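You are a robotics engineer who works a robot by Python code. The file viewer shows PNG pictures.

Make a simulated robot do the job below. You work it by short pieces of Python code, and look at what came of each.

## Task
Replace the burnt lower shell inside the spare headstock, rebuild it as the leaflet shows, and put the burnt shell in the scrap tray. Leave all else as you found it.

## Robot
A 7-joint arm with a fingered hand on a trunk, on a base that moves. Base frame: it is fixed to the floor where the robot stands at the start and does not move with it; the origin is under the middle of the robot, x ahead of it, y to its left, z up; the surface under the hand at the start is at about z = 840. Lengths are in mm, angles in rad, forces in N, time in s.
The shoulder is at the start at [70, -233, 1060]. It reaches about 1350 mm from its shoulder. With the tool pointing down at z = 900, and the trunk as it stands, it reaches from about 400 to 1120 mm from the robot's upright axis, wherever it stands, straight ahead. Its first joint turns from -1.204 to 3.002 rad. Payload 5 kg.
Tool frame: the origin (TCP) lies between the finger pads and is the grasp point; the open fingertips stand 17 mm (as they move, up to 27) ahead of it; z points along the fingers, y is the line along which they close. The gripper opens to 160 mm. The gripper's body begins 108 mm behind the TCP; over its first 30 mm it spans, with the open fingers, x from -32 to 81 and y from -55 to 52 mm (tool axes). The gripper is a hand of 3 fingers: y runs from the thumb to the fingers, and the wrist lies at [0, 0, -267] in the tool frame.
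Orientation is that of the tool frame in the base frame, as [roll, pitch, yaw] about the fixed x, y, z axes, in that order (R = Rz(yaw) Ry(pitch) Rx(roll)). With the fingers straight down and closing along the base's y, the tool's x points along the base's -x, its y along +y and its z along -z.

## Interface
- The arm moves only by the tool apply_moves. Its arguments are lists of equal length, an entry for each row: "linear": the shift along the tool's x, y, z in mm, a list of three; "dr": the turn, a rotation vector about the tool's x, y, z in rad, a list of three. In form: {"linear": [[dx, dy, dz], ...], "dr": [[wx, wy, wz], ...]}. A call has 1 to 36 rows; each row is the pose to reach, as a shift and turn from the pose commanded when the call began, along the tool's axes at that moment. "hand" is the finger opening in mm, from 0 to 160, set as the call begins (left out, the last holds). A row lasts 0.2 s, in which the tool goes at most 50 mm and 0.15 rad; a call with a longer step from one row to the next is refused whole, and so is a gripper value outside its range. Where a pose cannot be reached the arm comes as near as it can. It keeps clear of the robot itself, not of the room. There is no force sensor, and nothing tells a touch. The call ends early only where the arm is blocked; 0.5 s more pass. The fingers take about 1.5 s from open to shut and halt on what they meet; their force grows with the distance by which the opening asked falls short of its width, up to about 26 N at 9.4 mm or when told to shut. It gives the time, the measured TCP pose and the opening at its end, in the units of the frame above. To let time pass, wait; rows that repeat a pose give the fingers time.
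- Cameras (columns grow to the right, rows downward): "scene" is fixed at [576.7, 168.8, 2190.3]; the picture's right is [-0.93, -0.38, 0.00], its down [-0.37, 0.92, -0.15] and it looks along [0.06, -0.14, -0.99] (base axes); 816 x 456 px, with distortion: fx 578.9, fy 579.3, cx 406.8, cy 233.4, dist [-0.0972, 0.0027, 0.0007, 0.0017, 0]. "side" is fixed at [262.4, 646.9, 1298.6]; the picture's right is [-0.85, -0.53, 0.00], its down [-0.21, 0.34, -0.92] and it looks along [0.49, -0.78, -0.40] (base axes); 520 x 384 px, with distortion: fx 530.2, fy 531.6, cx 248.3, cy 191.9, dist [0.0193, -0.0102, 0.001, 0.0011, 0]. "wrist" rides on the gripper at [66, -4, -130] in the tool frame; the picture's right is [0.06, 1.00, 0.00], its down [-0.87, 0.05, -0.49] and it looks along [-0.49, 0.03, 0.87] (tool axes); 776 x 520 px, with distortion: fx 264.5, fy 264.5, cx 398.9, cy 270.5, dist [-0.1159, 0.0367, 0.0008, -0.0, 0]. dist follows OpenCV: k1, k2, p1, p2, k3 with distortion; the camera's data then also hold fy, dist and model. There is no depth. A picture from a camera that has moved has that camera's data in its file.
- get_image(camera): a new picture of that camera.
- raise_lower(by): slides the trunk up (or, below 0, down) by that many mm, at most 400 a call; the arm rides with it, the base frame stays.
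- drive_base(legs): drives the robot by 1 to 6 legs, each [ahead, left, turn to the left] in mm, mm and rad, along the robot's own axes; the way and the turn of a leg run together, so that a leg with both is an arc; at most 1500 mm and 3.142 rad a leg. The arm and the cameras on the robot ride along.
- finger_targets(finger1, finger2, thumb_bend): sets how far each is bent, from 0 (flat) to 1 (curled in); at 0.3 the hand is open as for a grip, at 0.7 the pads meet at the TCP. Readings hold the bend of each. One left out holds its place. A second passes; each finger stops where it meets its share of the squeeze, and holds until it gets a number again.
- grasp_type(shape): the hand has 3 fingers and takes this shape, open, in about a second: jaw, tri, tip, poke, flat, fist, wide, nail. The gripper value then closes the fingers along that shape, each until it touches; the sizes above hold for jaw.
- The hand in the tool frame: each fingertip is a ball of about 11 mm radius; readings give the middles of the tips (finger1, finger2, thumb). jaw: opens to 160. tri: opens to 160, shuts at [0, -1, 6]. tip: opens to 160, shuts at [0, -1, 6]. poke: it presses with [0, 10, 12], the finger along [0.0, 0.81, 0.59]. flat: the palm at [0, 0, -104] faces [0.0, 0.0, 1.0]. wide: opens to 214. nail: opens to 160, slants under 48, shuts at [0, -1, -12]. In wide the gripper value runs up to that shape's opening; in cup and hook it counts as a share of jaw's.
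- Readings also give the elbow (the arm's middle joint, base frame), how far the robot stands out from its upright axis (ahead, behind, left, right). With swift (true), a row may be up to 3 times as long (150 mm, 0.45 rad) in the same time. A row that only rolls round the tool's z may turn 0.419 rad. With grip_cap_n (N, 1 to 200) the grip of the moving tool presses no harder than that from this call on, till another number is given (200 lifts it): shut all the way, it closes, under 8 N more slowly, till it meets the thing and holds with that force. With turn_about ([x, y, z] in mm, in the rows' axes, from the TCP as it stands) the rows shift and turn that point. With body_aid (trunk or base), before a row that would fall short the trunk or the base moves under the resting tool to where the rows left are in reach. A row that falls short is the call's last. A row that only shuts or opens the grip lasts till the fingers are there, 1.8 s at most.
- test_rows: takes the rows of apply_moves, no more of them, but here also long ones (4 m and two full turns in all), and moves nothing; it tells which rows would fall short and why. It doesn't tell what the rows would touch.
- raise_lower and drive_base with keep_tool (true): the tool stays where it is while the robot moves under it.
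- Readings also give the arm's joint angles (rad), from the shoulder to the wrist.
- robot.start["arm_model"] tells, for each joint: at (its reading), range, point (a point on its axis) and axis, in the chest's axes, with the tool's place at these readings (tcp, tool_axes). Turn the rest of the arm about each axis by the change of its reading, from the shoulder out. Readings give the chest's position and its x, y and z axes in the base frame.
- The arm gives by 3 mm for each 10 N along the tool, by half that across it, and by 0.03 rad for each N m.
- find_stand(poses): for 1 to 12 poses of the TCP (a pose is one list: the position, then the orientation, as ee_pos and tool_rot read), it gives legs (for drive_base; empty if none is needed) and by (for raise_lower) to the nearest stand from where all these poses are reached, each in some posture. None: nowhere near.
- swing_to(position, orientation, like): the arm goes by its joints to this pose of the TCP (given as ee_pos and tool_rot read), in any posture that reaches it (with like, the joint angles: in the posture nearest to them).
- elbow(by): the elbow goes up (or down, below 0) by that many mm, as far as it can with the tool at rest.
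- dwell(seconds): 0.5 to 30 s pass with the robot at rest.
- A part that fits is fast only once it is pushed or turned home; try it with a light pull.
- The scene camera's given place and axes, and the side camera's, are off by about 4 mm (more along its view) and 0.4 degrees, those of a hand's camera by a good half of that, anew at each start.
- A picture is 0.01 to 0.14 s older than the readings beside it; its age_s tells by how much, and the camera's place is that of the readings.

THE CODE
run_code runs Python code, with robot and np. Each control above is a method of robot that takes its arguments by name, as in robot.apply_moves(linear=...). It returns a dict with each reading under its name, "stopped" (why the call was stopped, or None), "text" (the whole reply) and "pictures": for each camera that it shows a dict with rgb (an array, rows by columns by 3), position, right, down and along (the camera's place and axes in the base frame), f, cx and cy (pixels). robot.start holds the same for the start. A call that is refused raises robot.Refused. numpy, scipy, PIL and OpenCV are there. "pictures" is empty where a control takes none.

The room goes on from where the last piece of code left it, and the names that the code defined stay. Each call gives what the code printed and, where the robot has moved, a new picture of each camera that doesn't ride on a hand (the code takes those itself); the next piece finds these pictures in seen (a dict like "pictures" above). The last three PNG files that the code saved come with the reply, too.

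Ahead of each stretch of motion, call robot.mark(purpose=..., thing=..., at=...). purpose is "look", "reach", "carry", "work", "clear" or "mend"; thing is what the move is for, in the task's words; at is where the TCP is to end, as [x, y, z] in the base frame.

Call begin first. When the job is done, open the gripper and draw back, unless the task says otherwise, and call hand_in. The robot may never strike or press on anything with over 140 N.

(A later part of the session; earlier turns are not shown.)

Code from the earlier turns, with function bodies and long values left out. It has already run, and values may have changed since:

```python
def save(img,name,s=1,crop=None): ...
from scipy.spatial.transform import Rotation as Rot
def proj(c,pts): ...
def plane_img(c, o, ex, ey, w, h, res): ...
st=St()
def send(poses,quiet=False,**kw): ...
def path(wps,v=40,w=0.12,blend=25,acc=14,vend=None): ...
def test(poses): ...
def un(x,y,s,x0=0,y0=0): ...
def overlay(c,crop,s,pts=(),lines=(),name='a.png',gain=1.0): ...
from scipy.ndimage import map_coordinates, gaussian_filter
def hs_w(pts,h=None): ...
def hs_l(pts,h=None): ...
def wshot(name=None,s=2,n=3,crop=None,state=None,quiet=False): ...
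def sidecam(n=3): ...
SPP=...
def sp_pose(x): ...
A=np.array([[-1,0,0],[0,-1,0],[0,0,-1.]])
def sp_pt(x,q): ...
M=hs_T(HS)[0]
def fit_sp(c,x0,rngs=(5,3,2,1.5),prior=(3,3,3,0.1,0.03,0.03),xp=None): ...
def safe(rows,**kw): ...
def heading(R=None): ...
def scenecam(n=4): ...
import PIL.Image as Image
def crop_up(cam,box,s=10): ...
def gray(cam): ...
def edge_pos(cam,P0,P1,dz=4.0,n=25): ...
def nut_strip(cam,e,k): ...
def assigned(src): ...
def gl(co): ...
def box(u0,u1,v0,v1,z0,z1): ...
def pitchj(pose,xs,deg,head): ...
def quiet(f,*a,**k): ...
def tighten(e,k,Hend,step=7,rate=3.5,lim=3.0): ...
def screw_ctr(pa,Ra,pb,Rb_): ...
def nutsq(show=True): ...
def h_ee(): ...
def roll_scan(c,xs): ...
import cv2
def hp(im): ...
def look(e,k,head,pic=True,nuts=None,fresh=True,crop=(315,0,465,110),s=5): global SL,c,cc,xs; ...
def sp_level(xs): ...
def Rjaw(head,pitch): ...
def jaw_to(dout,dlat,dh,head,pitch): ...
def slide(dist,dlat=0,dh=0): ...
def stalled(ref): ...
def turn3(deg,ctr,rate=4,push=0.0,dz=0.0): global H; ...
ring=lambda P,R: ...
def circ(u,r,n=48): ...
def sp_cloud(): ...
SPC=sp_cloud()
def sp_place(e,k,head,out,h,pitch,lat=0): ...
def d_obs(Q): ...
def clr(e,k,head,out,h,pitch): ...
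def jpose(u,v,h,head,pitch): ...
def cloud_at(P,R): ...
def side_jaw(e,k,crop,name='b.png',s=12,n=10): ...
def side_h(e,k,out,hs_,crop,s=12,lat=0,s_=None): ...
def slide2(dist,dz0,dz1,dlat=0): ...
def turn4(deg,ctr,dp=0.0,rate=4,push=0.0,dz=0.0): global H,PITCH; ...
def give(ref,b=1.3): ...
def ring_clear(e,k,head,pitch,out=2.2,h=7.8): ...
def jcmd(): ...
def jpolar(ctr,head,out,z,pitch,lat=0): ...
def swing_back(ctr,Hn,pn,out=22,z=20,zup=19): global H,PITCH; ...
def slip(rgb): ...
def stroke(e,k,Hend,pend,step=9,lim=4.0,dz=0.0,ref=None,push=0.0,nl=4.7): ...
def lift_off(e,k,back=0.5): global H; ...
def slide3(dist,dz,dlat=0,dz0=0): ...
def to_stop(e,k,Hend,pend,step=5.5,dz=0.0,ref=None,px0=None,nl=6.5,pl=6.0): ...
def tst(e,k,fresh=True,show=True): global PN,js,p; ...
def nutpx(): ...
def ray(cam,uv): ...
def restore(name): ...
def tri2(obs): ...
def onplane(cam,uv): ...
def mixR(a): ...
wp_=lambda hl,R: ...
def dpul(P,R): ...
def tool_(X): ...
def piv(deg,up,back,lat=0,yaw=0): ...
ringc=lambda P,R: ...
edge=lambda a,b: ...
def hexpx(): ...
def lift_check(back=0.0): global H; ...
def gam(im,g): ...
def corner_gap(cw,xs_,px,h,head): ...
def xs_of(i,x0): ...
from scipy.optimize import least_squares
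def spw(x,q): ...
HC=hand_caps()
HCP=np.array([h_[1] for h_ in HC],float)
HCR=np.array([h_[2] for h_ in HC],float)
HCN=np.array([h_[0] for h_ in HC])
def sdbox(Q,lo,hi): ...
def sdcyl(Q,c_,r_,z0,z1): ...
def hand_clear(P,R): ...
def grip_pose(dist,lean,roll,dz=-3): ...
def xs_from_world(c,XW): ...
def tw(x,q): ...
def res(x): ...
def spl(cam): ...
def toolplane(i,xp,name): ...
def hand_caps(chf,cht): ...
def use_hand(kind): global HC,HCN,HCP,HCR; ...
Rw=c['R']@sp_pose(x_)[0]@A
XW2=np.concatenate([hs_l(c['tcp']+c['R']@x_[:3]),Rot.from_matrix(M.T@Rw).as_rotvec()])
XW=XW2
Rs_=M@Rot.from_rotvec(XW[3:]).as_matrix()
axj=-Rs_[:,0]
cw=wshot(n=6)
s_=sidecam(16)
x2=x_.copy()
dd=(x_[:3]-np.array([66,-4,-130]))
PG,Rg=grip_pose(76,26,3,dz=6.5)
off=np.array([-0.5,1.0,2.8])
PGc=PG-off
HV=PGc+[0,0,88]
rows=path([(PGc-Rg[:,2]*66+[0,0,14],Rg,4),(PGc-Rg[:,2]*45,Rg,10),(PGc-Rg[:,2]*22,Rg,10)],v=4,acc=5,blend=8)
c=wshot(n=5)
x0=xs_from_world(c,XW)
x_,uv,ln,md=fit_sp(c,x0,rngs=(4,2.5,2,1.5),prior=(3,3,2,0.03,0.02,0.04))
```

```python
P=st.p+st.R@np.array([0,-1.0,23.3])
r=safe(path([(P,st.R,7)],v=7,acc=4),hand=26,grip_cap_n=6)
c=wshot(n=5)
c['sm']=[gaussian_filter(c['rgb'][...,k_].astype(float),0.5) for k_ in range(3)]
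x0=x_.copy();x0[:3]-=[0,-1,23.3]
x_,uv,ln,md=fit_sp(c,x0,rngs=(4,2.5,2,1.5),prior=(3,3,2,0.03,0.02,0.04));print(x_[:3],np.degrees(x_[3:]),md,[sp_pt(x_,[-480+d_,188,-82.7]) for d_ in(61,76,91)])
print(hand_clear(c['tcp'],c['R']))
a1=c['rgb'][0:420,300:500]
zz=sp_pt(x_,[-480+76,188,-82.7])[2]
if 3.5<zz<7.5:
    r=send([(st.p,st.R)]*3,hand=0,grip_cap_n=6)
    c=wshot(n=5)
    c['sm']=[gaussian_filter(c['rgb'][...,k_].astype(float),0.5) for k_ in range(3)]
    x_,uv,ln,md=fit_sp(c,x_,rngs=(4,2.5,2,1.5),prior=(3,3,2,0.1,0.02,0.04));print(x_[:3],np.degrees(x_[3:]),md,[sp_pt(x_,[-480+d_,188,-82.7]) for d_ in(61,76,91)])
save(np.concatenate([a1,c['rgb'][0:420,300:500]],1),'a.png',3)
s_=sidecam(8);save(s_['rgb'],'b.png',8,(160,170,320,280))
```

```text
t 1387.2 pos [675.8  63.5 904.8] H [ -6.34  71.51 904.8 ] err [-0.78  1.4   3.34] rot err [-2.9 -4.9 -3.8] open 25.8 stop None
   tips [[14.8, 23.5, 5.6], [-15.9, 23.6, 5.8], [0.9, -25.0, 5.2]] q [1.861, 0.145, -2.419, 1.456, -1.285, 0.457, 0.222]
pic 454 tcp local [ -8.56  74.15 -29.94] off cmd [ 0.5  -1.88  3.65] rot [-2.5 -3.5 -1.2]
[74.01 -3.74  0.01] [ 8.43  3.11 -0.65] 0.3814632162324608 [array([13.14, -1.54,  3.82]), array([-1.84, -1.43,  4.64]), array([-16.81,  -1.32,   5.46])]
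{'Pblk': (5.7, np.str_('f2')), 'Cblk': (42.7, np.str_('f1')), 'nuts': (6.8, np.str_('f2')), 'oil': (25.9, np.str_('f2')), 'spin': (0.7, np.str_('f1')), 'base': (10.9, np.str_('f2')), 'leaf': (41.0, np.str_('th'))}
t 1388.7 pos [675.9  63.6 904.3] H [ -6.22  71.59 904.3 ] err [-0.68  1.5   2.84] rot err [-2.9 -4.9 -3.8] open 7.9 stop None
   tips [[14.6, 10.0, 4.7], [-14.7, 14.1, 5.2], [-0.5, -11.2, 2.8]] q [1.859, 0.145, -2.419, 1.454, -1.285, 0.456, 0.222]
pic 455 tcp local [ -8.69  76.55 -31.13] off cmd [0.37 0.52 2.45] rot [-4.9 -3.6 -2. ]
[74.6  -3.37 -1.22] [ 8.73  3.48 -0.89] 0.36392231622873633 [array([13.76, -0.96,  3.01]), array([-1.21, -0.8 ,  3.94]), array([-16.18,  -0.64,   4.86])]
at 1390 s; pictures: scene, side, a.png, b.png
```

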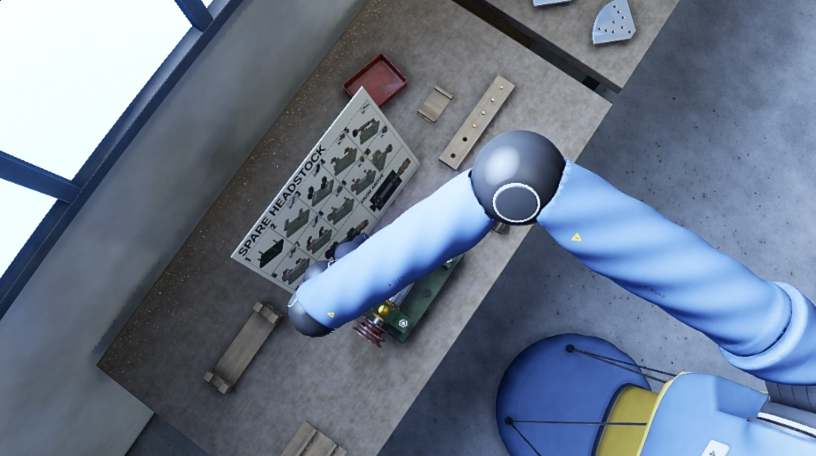

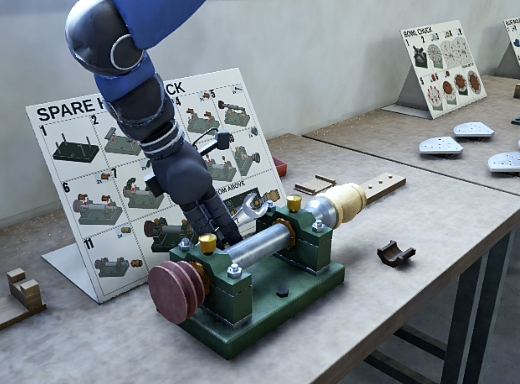

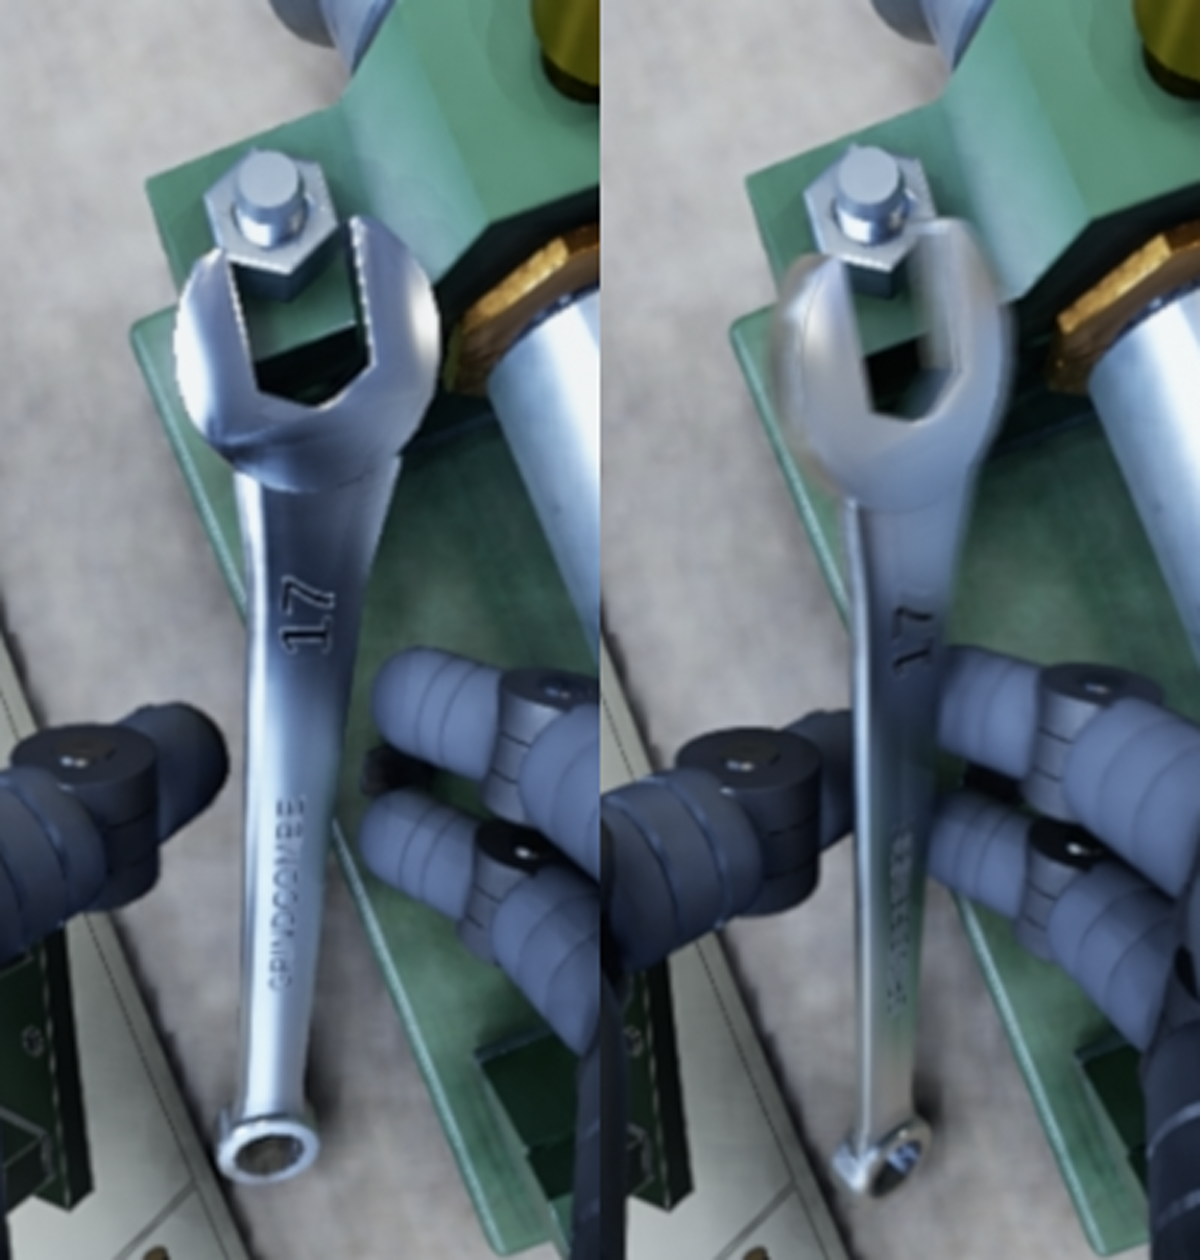

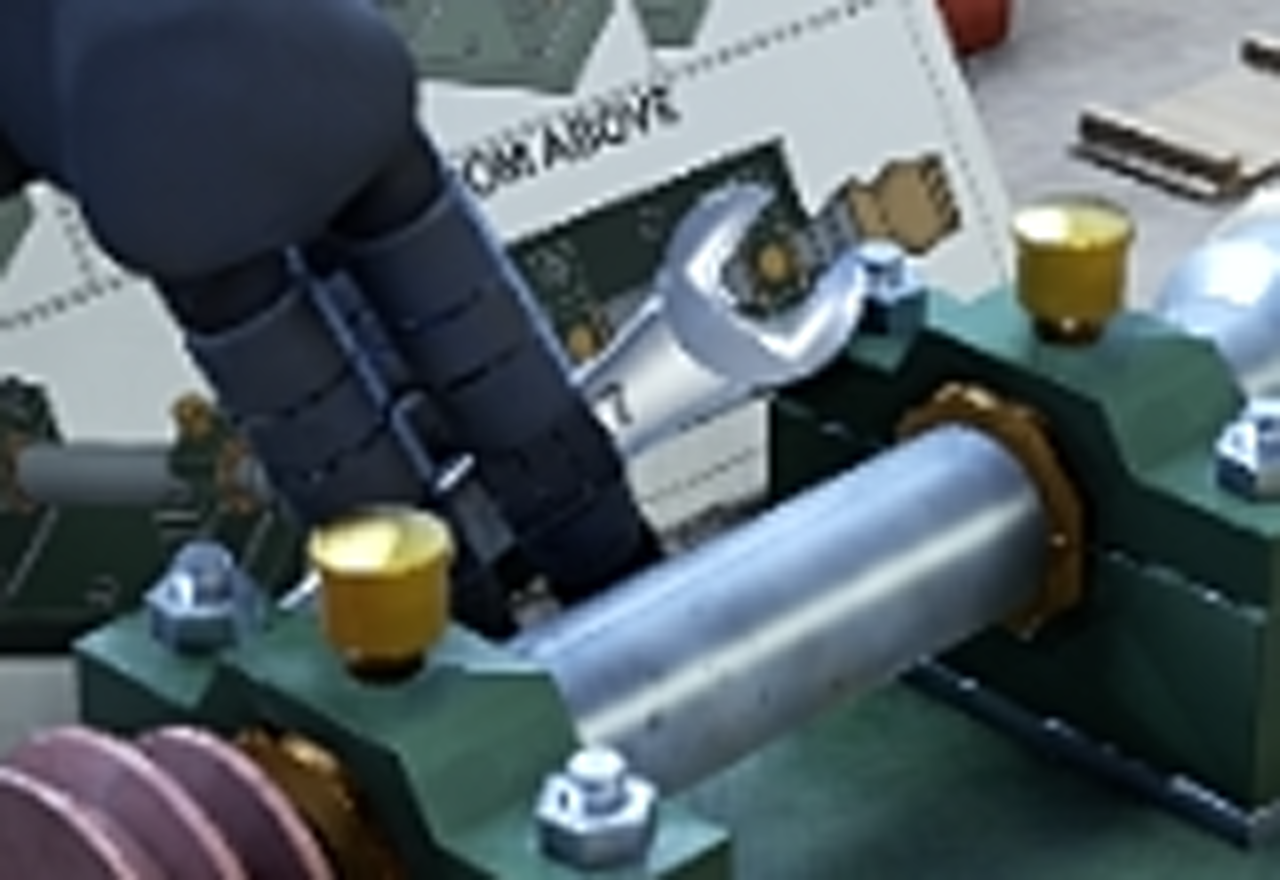

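```python
st.last=robot.dwell(seconds=0.5);print(st.last['fingertips'],st.last['opening'])
cw=wshot(n=6);s_=sidecam(16)
save(cw['rgb'],'a.png',3,(280,0,520,420));save(s_['rgb'],'b.png',12,(195,185,295,260))
```

```text
[[14.4, 8.2, 4.6], [-14.1, 11.3, 5.0], [-0.2, -9.0, 3.2]] 2.6
pic 456 tcp local [ -8.72  76.54 -31.13] off cmd [0.34 0.51 2.45] rot [-5.  -3.5 -1.8]
at 1390 s; pictures: scene, side, a.png, b.png
```

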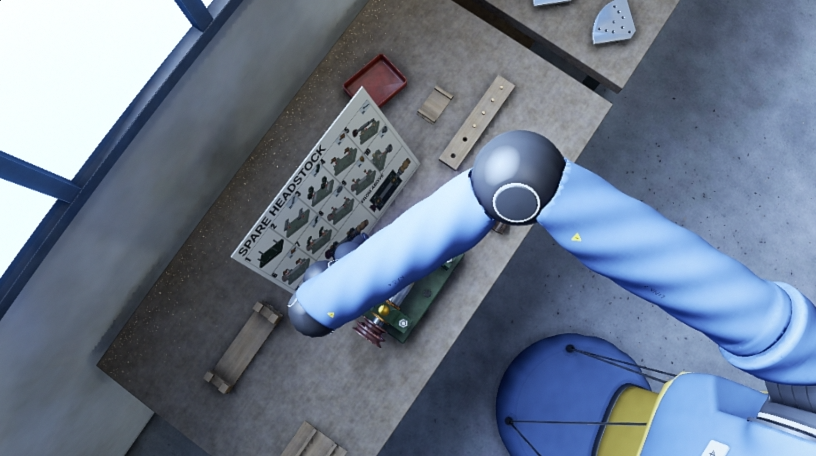

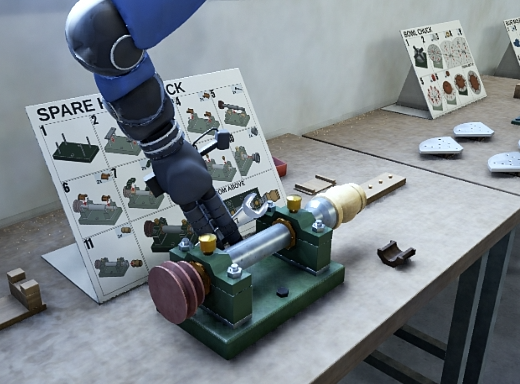

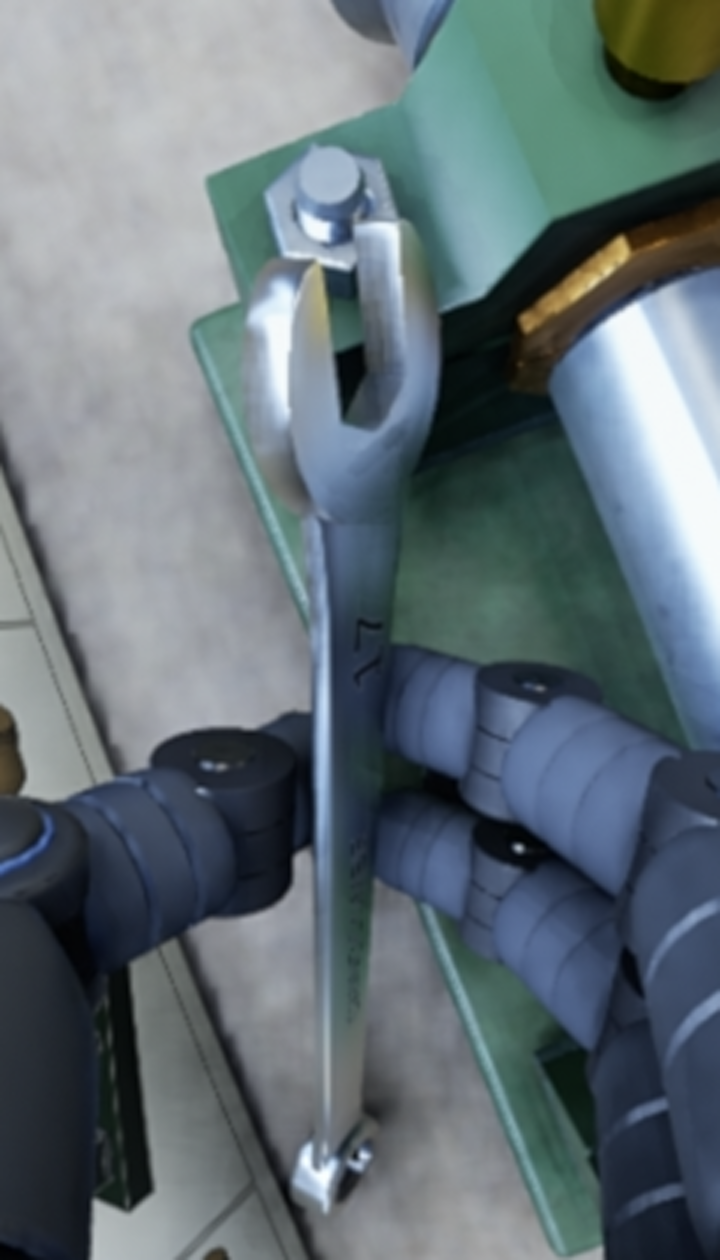

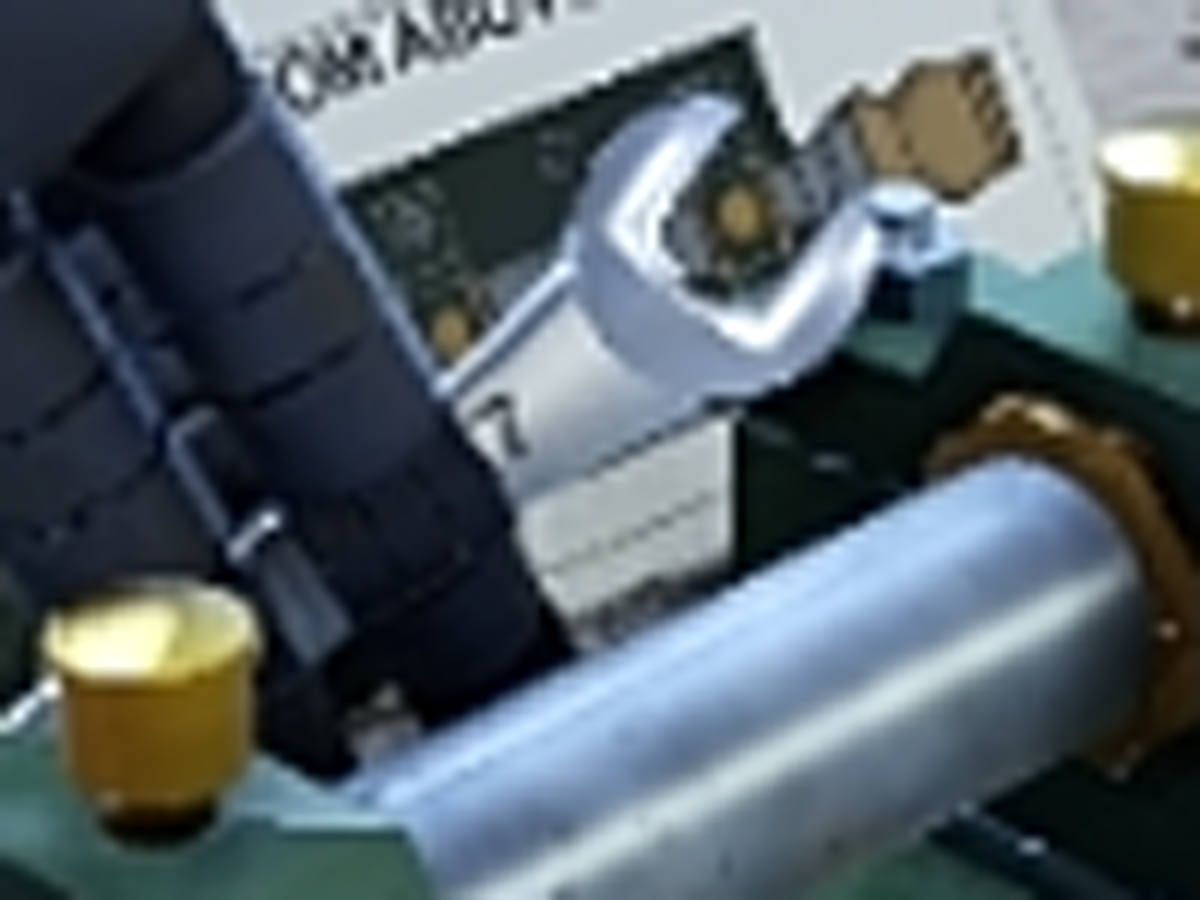

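```python
obs=[(cw,un(318,264,3,280,0),SPP['tipF']),(cw,un(400,223,3,280,0),SPP['tipN']),(cw,un(342,421,3,280,0),SPP['corF']),(cw,un(403,378,3,280,0),SPP['corN']),(cw,un(368,650,3,280,0),SPP['one']+[-3,0,0]),(cw,un(356,1168,3,280,0),SPP['ring'])]
obs_s=[(s_,un(740,102,12,195,185),SPP['tipF']),(s_,un(862,200,12,195,185),SPP['tipN']),(s_,un(662,228,12,195,185),SPP['corF']),(s_,un(765,315,12,195,185),SPP['corN']),(s_,un(480,435,12,195,185),SPP['one']+[-3,0,0])]
def res(x): return np.concatenate([proj(cam,[tw(x,q)])[0]-uv for cam,uv,q in obs]+[(proj(cam,[tw(x,q)])[0]-uv)*1.0 for cam,uv,q in obs_s])
x0=np.array([74,-3,-8,np.radians(60),0.05,0]);r_=least_squares(res,x0,loss='soft_l1');xr=r_.x
print(xr[:3],Rot.from_rotvec(xr[3:]).as_euler('xyz',degrees=True),np.round(res(xr).reshape(-1,2),1).tolist())
print([np.round(sp_pt(xr,[-480+d_,188,-82.7]),1) for d_ in(59,74,89)])
for n,Q in SPC.items():
    W_=hs_l(np.array([tw(xr,q) for q in Q]));print(n,W_.min(0),W_.max(0),{k:round(float(v),1) for k,v in d_obs(W_).items()})
a0=cw['rgb'][0:420,300:500];b0=s_['rgb'][185:275,185:295]
p0=st.p.copy();up=-st.R[:,2]
robot.mark(purpose='mend',thing='spanner',at=list(p0+up*9))
r=send([(p0+up*z_,st.R) for z_ in(0.7,2,4,6.5,8.3,9)],hand=0,grip_cap_n=6)
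c=wshot(n=5);s_=sidecam(12)
save(np.concatenate([a0,c['rgb'][0:420,300:500]],1),'a.png',3);save(np.concatenate([b0,s_['rgb'][185:275,185:295]],1),'b.png',7)
```

```text
[ 71.26  -5.42 -15.13] [59.65  4.73 -2.42] [[0.0, -0.6], [-0.8, -0.1], [0.0, 0.6], [0.7, -1.1], [-0.0, 3.0], [-0.2, -0.1], [0.3, 0.8], [-0.2, 0.3], [-0.2, 0.1], [0.1, -0.2], [-0.1, 2.2]]
[array([12.7, -2.2, -8.6]), array([-2.3, -1.6, -7.4]), array([-17.2,  -0.9,  -6.1])]
head [-79.16  38.83  -6.44] [-43.52  71.74  31.95] {'hump': 7.9, 'flat': -1.5, 'pul': 162.5, 'pul1': 162.5, 'oil': 29.9, 'leaf': 109.8, 'studPf': 124.6}
shank [-52.79  49.88 -77.74] [ 67.87 117.94  11.72] {'hump': 15.2, 'flat': 15.2, 'pul': 75.2, 'pul1': 71.7, 'oil': 50.0, 'leaf': 32.8, 'studPf': 54.2}
ring [ 68.59 105.69 -97.19] [ 97.71 132.85 -66.86] {'hump': 9.6, 'flat': 43.7, 'pul': 87.1, 'pul1': 87.1, 'oil': 94.9, 'leaf': 11.0, 'studPf': 53.1}
t 1391.9 pos [677.   65.8 911.9] H [ -3.83  72.18 911.9 ] err [-1.67  0.32  2.36] rot err [-2.1 -5.5 -0.8] open 0.0 stop None
   tips [[15.3, 7.3, 4.6], [-15.0, 9.6, 5.3], [0.0, -8.2, 3.5]] q [1.866, 0.141, -2.414, 1.452, -1.293, 0.464, 0.218]
pic 457 tcp local [ -4.84  76.27 -21.94] off cmd [ 0.47 -1.07  3.57] rot [-5.4 -2.6 -1.6]
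at 1392 s; pictures: scene, side, a.png, b.png
```

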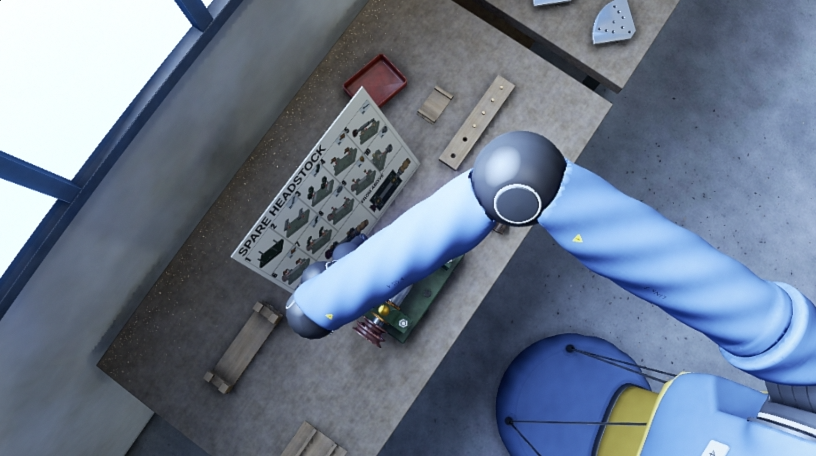

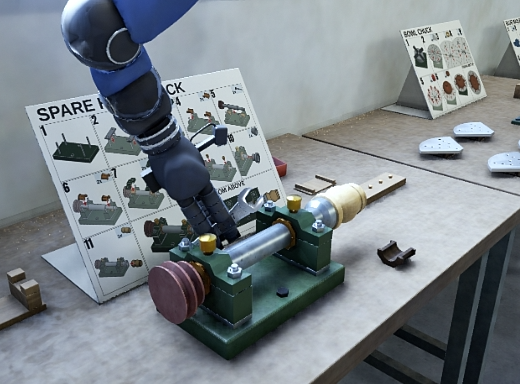

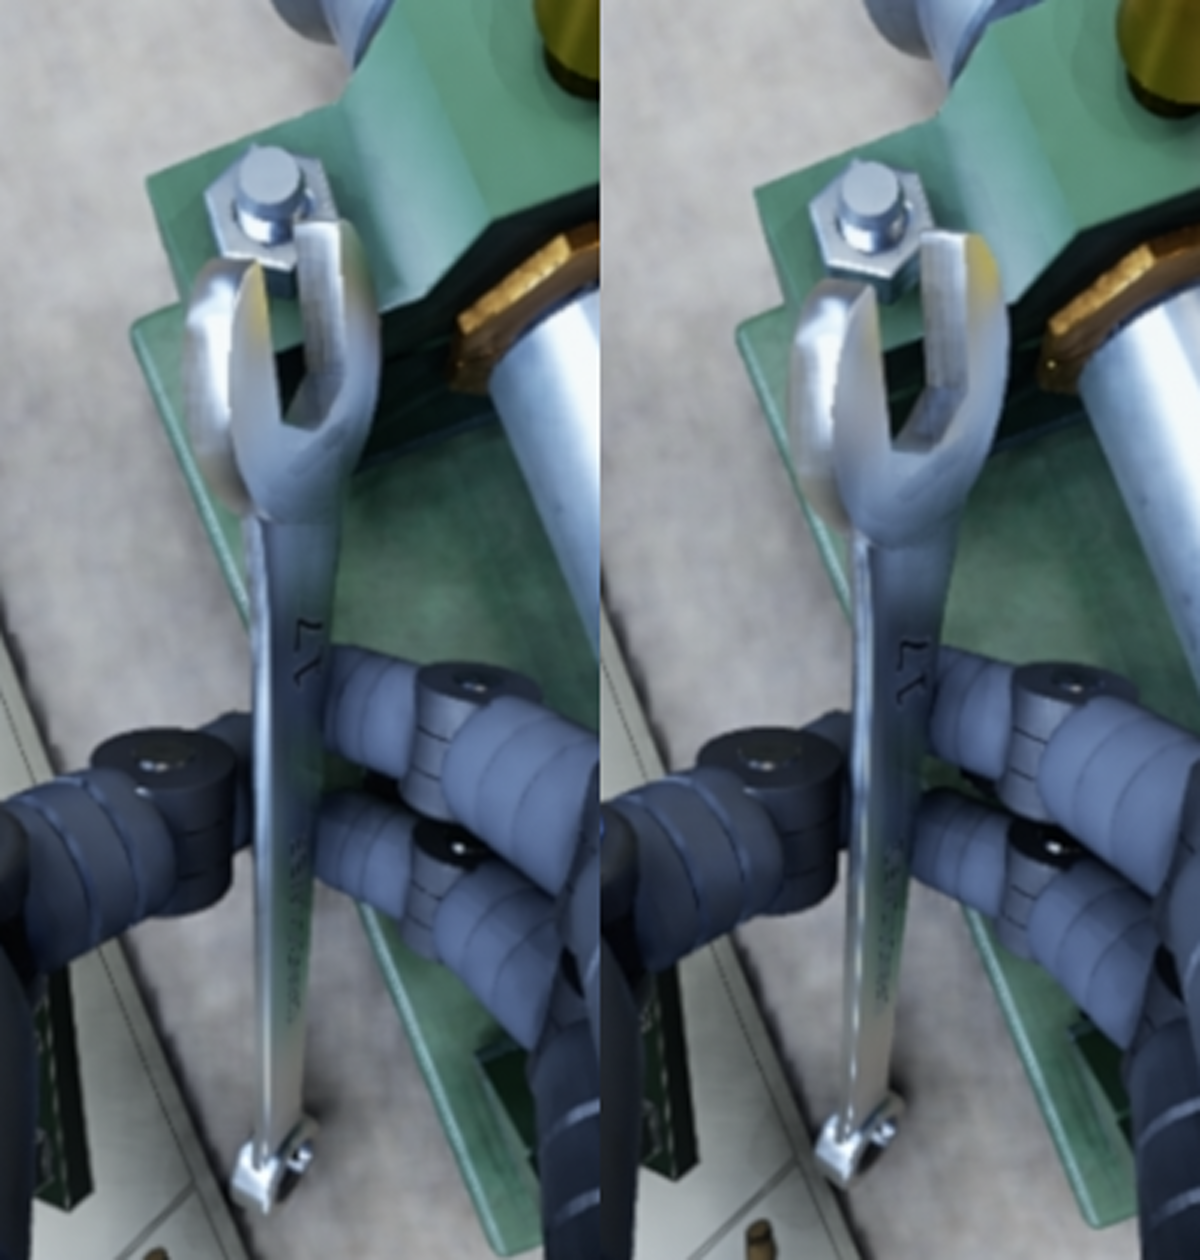

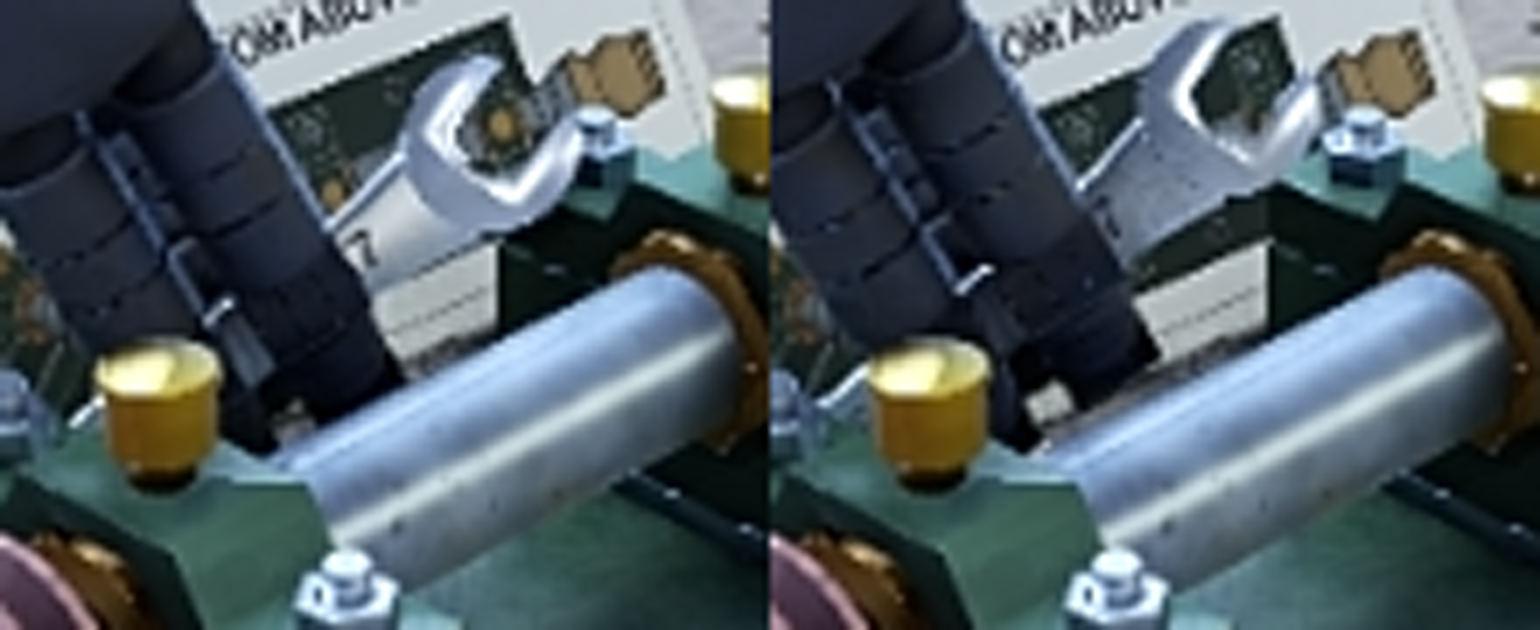

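```python
cw=wshot(n=6);s_=sidecam(16)
save(cw['rgb'],'a.png',3,(280,0,520,420));save(s_['rgb'],'b.png',12,(195,180,295,255))
sc2=scenecam(8)
im=plane_img(sc2,hs_w([500,300,-94.5]),-M[:,0],-M[:,1],520,420,0.5).copy()
for u in range(0,501,50): cv2.line(im,(int((500-u)/.5),0),(int((500-u)/.5),840),(255,255,0),1);cv2.putText(im,str(u),(int((500-u)/.5)+2,14),0,.5,(255,0,0),1)
for v in range(-100,301,50): cv2.line(im,(0,int((300-v)/.5)),(1040,int((300-v)/.5)),(255,255,0),1);cv2.putText(im,str(v),(2,int((300-v)/.5)-2),0,.5,(255,0,0),1)
Image.fromarray(im).save('c.png')
```

```text
pic 458 tcp local [ -4.84  76.27 -21.94] off cmd [ 0.47 -1.07  3.57] rot [-5.4 -2.6 -1.6]
at 1392 s; pictures: a.png, b.png, c.png
```

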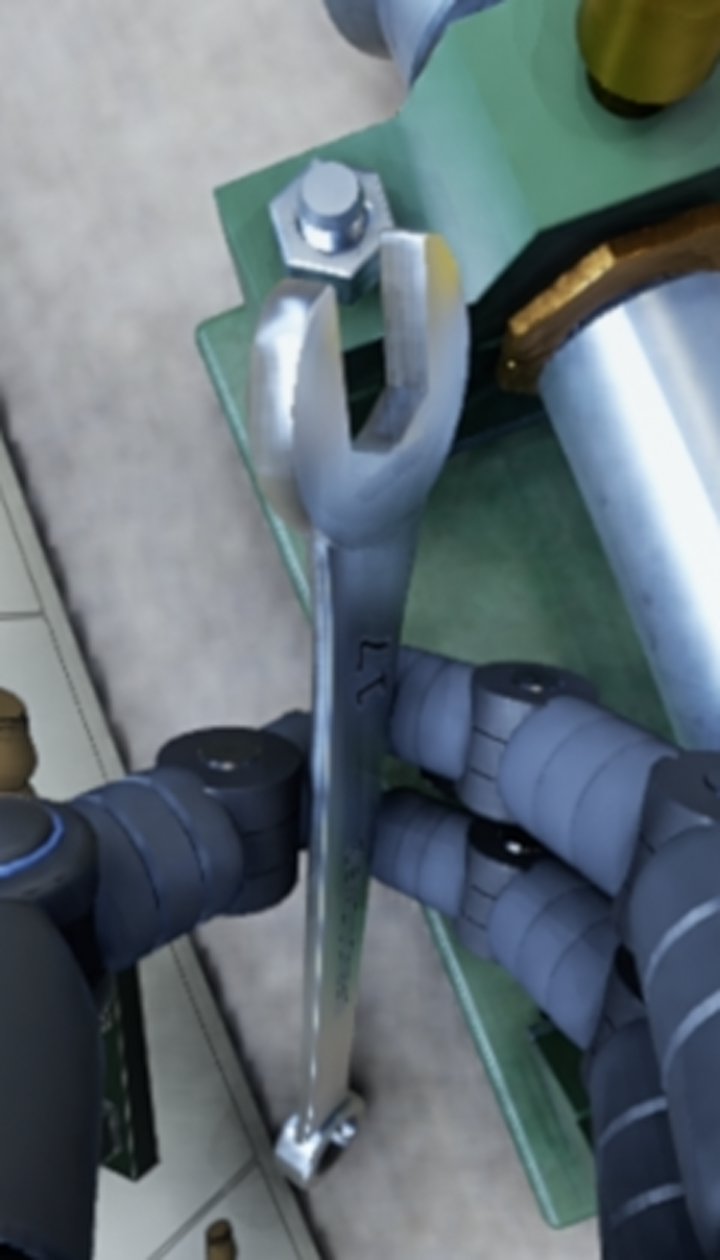

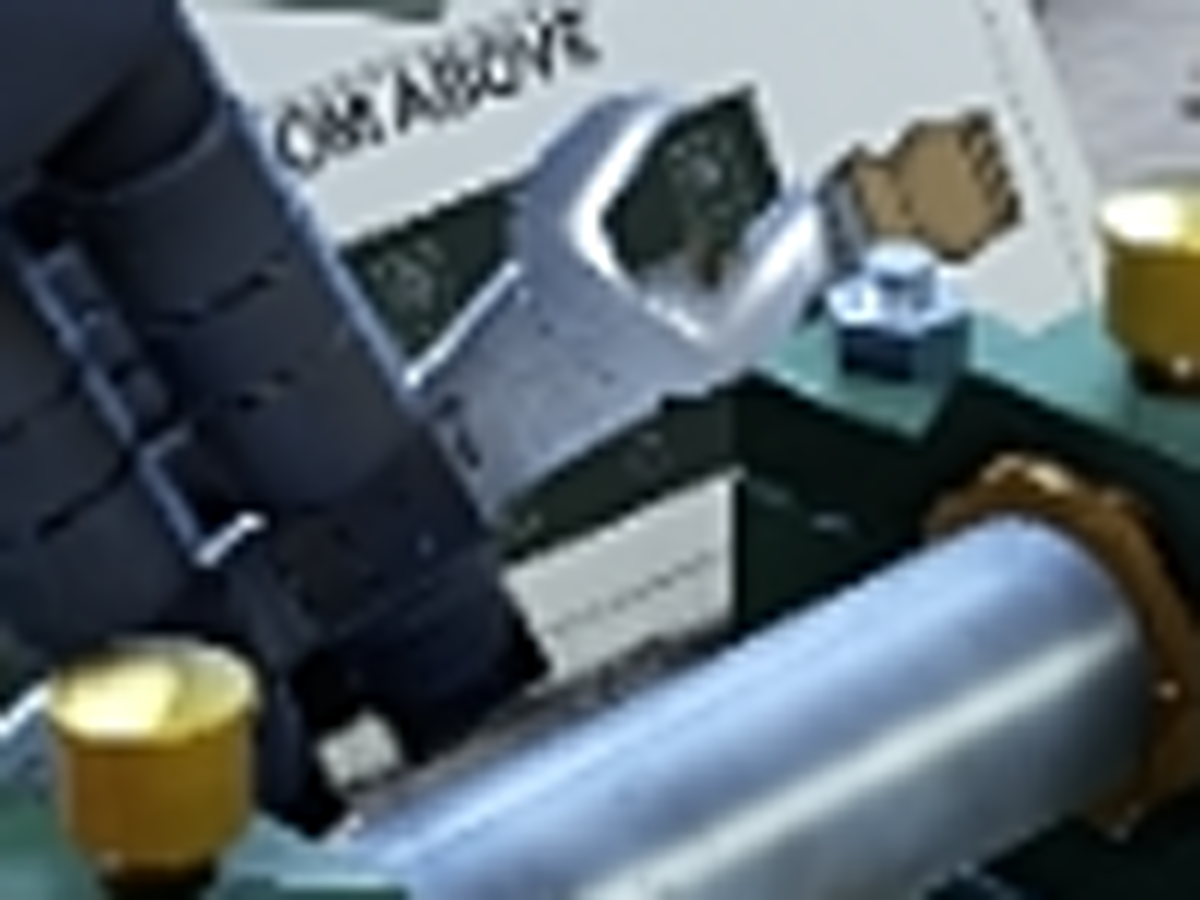

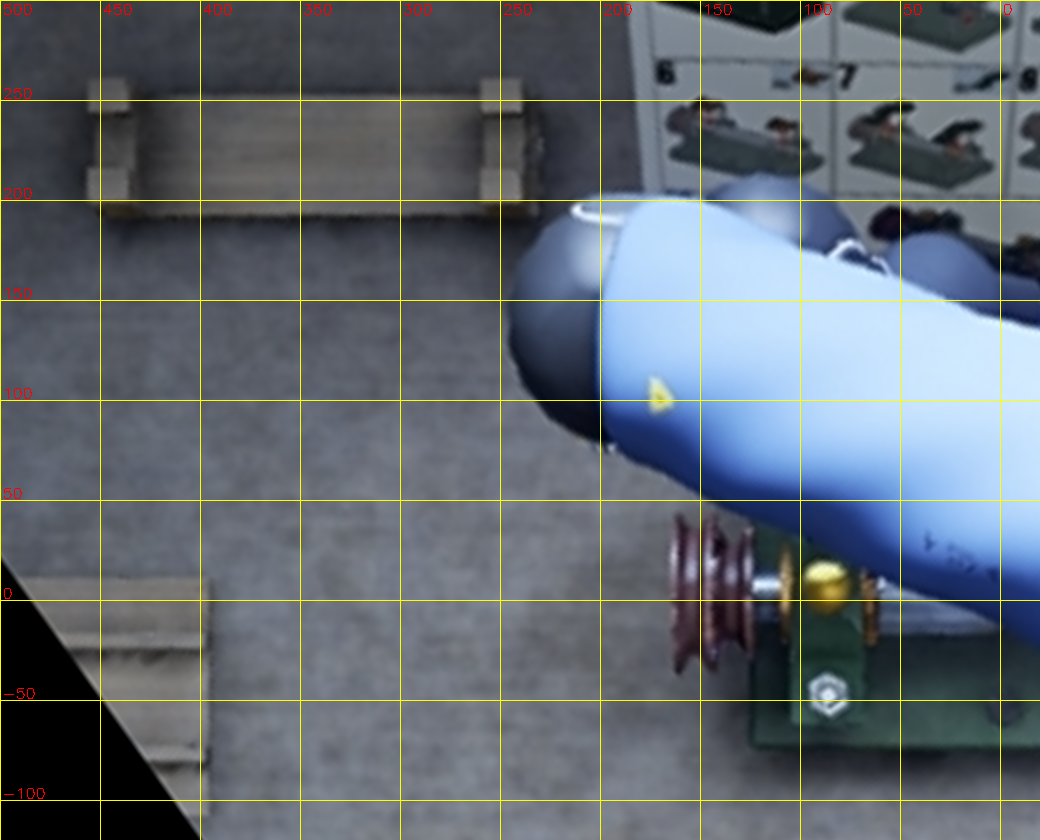

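```python
obs=[(cw,un(333,285,3,280,0),SPP['tipF']),(cw,un(426,234,3,280,0),SPP['tipN']),(cw,un(352,448,3,280,0),SPP['corF']),(cw,un(427,385,3,280,0),SPP['corN']),(cw,un(338,1140,3,280,0),SPP['ring'])]
obs_s=[(s_,un(672,100,12,195,180),SPP['tipF']),(s_,un(797,190,12,195,180),SPP['tipN']),(s_,un(603,228,12,195,180),SPP['corF']),(s_,un(708,315,12,195,180),SPP['corN'])]
r_=least_squares(res,xr,loss='soft_l1');xr=r_.x
print(xr[:3],Rot.from_rotvec(xr[3:]).as_euler('xyz',degrees=True),np.round(res(xr).reshape(-1,2),1).tolist())
print([np.round(sp_pt(xr,[-480+d_,188,-82.7]),1) for d_ in(55,70,85)])
for n,Q in SPC.items():
    W_=hs_l(np.array([tw(xr,q) for q in Q]));print(n,W_.min(0),W_.max(0),{k:round(float(v),1) for k,v in d_obs(W_).items()})
Wr=np.array([tw(xr,q) for q in SPC['ring']]);RCP=Wr[Wr[:,2].argmin()];print('ring contact',hs_l(RCP))
dd=hs_l(tw(xr,[-296,188,-82.7]))-hs_l(tw(xr,[-480,188,-82.7]));print('dir',np.degrees(np.arctan2(dd[1],dd[0])),'slope',np.degrees(np.arcsin(-dd[2]/184)))
HC=hand_caps([(9,5,11),(29,-11,11),(47,-46,13),(42,-105,15)],[(-8,4,11),(-24,-14,11),(-50,-45,14),(-35,-105,16)])
HCP=np.array([h_[1] for h_ in HC],float);HCR=np.array([h_[2] for h_ in HC],float);HCN=np.array([h_[0] for h_ in HC])
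P00,R00=st.p.copy(),st.R.copy();off=cw['tcp']-st.p;RCc=RCP-off
lat=cw['R'][:,1].copy();lat[2]=0;lat/=np.linalg.norm(lat)
def wb(yaw,drop,lean=0,du=0,dv=0):
    "turn about the ring's contact by yaw; sink about it by drop; lean the hand about the cradle; shift"
    Rl=Rot.from_rotvec(lat*np.radians(lean)).as_matrix();Rd=Rot.from_rotvec(-lat*np.radians(drop)).as_matrix();Ry=Rot.from_euler('z',np.radians(yaw)).as_matrix()
    cp=P00+R00@np.array([-7,0,-3.]);P=cp+Rl@(P00-cp);R=Rl@R00
    return RCc+Ry@Rd@(P-RCc)+M@np.array([du,dv,0]),Ry@Rd@R
def spc(P,R): return {n:hs_l(np.array([P+off+R@sp_pt(xr,q) for q in Q])) for n,Q in SPC.items()}
for a in[(0,0,0),(10,0,0),(-10,0,0),(20,3,2),(27,6,3),(27,6,3,40),(27,6,3,80),(27,6,3,120),(27,6,3,160)]:
    P,R=wb(*a);S_=spc(P,R);print(a,np.round(hs_l(P+off)),round(heading(R)),'lean',round(np.degrees(np.arcsin(R[2,0])),1),{k:v[0] for k,v in hand_clear(P+off,R).items()},'head',np.round(S_['head'].mean(0)),round(d_obs(S_['head'])['flat'],1))
```

```text
[ 69.35  -3.08 -20.84] [55.92  9.42 -0.25] [[-0.2, 0.4], [-0.1, -0.0], [0.3, -0.4], [-0.1, 1.6], [-0.0, -0.1], [1.6, -0.3], [1.5, -0.5], [0.7, -0.7], [1.4, -1.3]]
[array([ 15.4,  -2. , -10.3]), array([ 0.6, -1.9, -7.8]), array([-14.2,  -1.9,  -5.3])]
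head [-69.61  36.97   6.84] [-35.58  72.02  44.99] {'hump': 14.7, 'flat': 10.5, 'pul': 154.6, 'pul1': 154.6, 'oil': 32.0, 'leaf': 115.8, 'studPf': 116.8}
shank [-45.14  48.57 -74.72] [ 67.53 120.45  23.26] {'hump': 19.0, 'flat': 22.9, 'pul': 73.9, 'pul1': 71.0, 'oil': 54.0, 'leaf': 31.7, 'studPf': 55.6}
ring [ 67.19 107.67 -96.26] [ 95.36 136.04 -65.97] {'hump': 12.3, 'flat': 45.7, 'pul': 88.0, 'pul1': 88.0, 'oil': 96.9, 'leaf': 8.3, 'studPf': 55.2}
ring contact [ 82.28 120.46 -96.26]
dir 26.698007056541528 slope 35.568259707149544
(0, 0, 0) [ -5.  76. -22.] 65 lean 26.0 {'Pblk': 9.5, 'Cblk': 40.1, 'nuts': 10.0, 'oil': 34.6, 'spin': 15.8, 'base': 20.7, 'leaf': 50.4} head [-55.  54.  28.] 10.4
(10, 0, 0) [-11.  92. -22.] 75 lean 26.0 {'Pblk': 20.9, 'Cblk': 34.5, 'nuts': 20.9, 'oil': 44.0, 'spin': 28.3, 'base': 23.0, 'leaf': 37.4} head [-64.  79.  28.] 9.3
(-10, 0, 0) [  4.  62. -22.] 55 lean 26.0 {'Pblk': -1.0, 'Cblk': 52.0, 'nuts': -2.0, 'oil': 24.2, 'spin': 3.7, 'base': 20.7, 'leaf': 63.7} head [-41.  31.  28.] 18.7
(20, 3, 2) [-18. 108. -27.] 85 lean 25.0 {'Pblk': 32.3, 'Cblk': 33.3, 'nuts': 34.1, 'oil': 55.6, 'spin': 35.2, 'base': 26.0, 'leaf': 23.0} head [-74. 105.  23.] 28.6
(27, 6, 3) [-23. 121. -32.] 92 lean 23.0 {'Pblk': 41.7, 'Cblk': 32.0, 'nuts': 43.5, 'oil': 63.8, 'spin': 41.9, 'base': 27.9, 'leaf': 11.9} head [-80. 124.  15.] 48.9
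(27, 6, 3, 40) [ 17. 121. -32.] 92 lean 23.0 {'Pblk': 7.5, 'Cblk': 67.7, 'nuts': 13.0, 'oil': 49.3, 'spin': 41.9, 'base': 27.9, 'leaf': 12.6} head [-40. 124.  15.] 48.9
(27, 6, 3, 80) [ 57. 121. -32.] 92 lean 23.0 {'Pblk': -3.8, 'Cblk': 105.7, 'nuts': 0.2, 'oil': 47.2, 'spin': 34.9, 'base': 27.9, 'leaf': 13.2} head [  0. 124.  15.] 52.4
(27, 6, 3, 120) [ 97. 121. -32.] 92 lean 23.0 {'Pblk': 2.5, 'Cblk': 144.4, 'nuts': 3.9, 'oil': 48.8, 'spin': 34.9, 'base': 27.9, 'leaf': 13.9} head [ 40. 124.  15.] 48.9
(27, 6, 3, 160) [137. 121. -32.] 92 lean 23.0 {'Pblk': 23.3, 'Cblk': 183.1, 'nuts': 34.9, 'oil': 65.1, 'spin': 34.9, 'base': 38.1, 'leaf': 14.6} head [ 80. 124.  15.] 48.9
at 1392 s; pictures: none, as the robot has not moved
```

```python
for a in[(31,0,2,du) for du in(0,40,70,90,110,150)]:
    P,R=wb(*a);print(a,np.round(hs_l(P+off)),{k:v[0] for k,v in hand_clear(P+off,R).items()})
ss=[(1-np.cos(np.pi*i/13))/2 for i in range(1,14)]
rows=[wb(31*s,0,2*s) for s in ss]
print(test([wb(31,0,2,du,0) for du in(0,100,200)]+[wb(31,25,2,300,-12)]))
robot.mark(purpose='mend',thing='spanner',at=list(rows[-1][0]))
a0=cw['rgb'][0:420,300:500]
r=safe(rows)
c=wshot(n=5);s_=sidecam(10)
save(np.concatenate([a0,c['rgb'][0:420,300:500]],1),'a.png',3);save(s_['rgb'],'b.png',7,(130,150,300,280))
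```

```text
(31, 0, 2, 0) [-15. 127. -22.] {'Pblk': 38.4, 'Cblk': 42.3, 'nuts': 40.7, 'oil': 61.2, 'spin': 47.9, 'base': 38.2, 'leaf': 12.5}
(31, 0, 2, 40) [ 25. 127. -22.] {'Pblk': 6.9, 'Cblk': 76.9, 'nuts': 12.8, 'oil': 50.8, 'spin': 47.9, 'base': 38.2, 'leaf': 13.2}
(31, 0, 2, 70) [ 55. 127. -22.] {'Pblk': 2.8, 'Cblk': 104.8, 'nuts': 4.3, 'oil': 51.0, 'spin': 40.9, 'base': 38.2, 'leaf': 13.7}
(31, 0, 2, 90) [ 75. 127. -22.] {'Pblk': 3.3, 'Cblk': 123.9, 'nuts': 8.4, 'oil': 53.0, 'spin': 40.9, 'base': 38.2, 'leaf': 14.0}
(31, 0, 2, 110) [ 95. 127. -22.] {'Pblk': 12.8, 'Cblk': 143.3, 'nuts': 10.8, 'oil': 54.6, 'spin': 40.9, 'base': 38.2, 'leaf': 14.4}
(31, 0, 2, 150) [135. 127. -22.] {'Pblk': 27.0, 'Cblk': 182.1, 'nuts': 36.6, 'oil': 69.1, 'spin': 40.9, 'base': 45.6, 'leaf': 15.0}
every row is in reach
fingertips at the last pose, as now bent (base frame): [[767.0, 304.0, 858.0], [767.0, 334.0, 857.0], [783.0, 317.0, 859.0]]
t 1394.7 pos [723.7  46.4 911.4] H [-12.56 121.99 911.4 ] err [-2.74  1.97  1.6 ] rot err [-2.2  0.8 -4.4] open 0.0 stop None
   tips [[14.7, 6.2, 5.3], [-15.2, 7.6, 5.1], [-0.7, -6.7, 4.6]] q [1.899, 0.108, -2.477, 1.491, -1.227, 0.267, -0.216]
pic 459 tcp local [-14.64 128.17 -22.43] off cmd [ 0.98 -0.35  2.81] rot [-2.1  0.  -5.2]
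at 1395 s; pictures: scene, side, a.png, b.png
```

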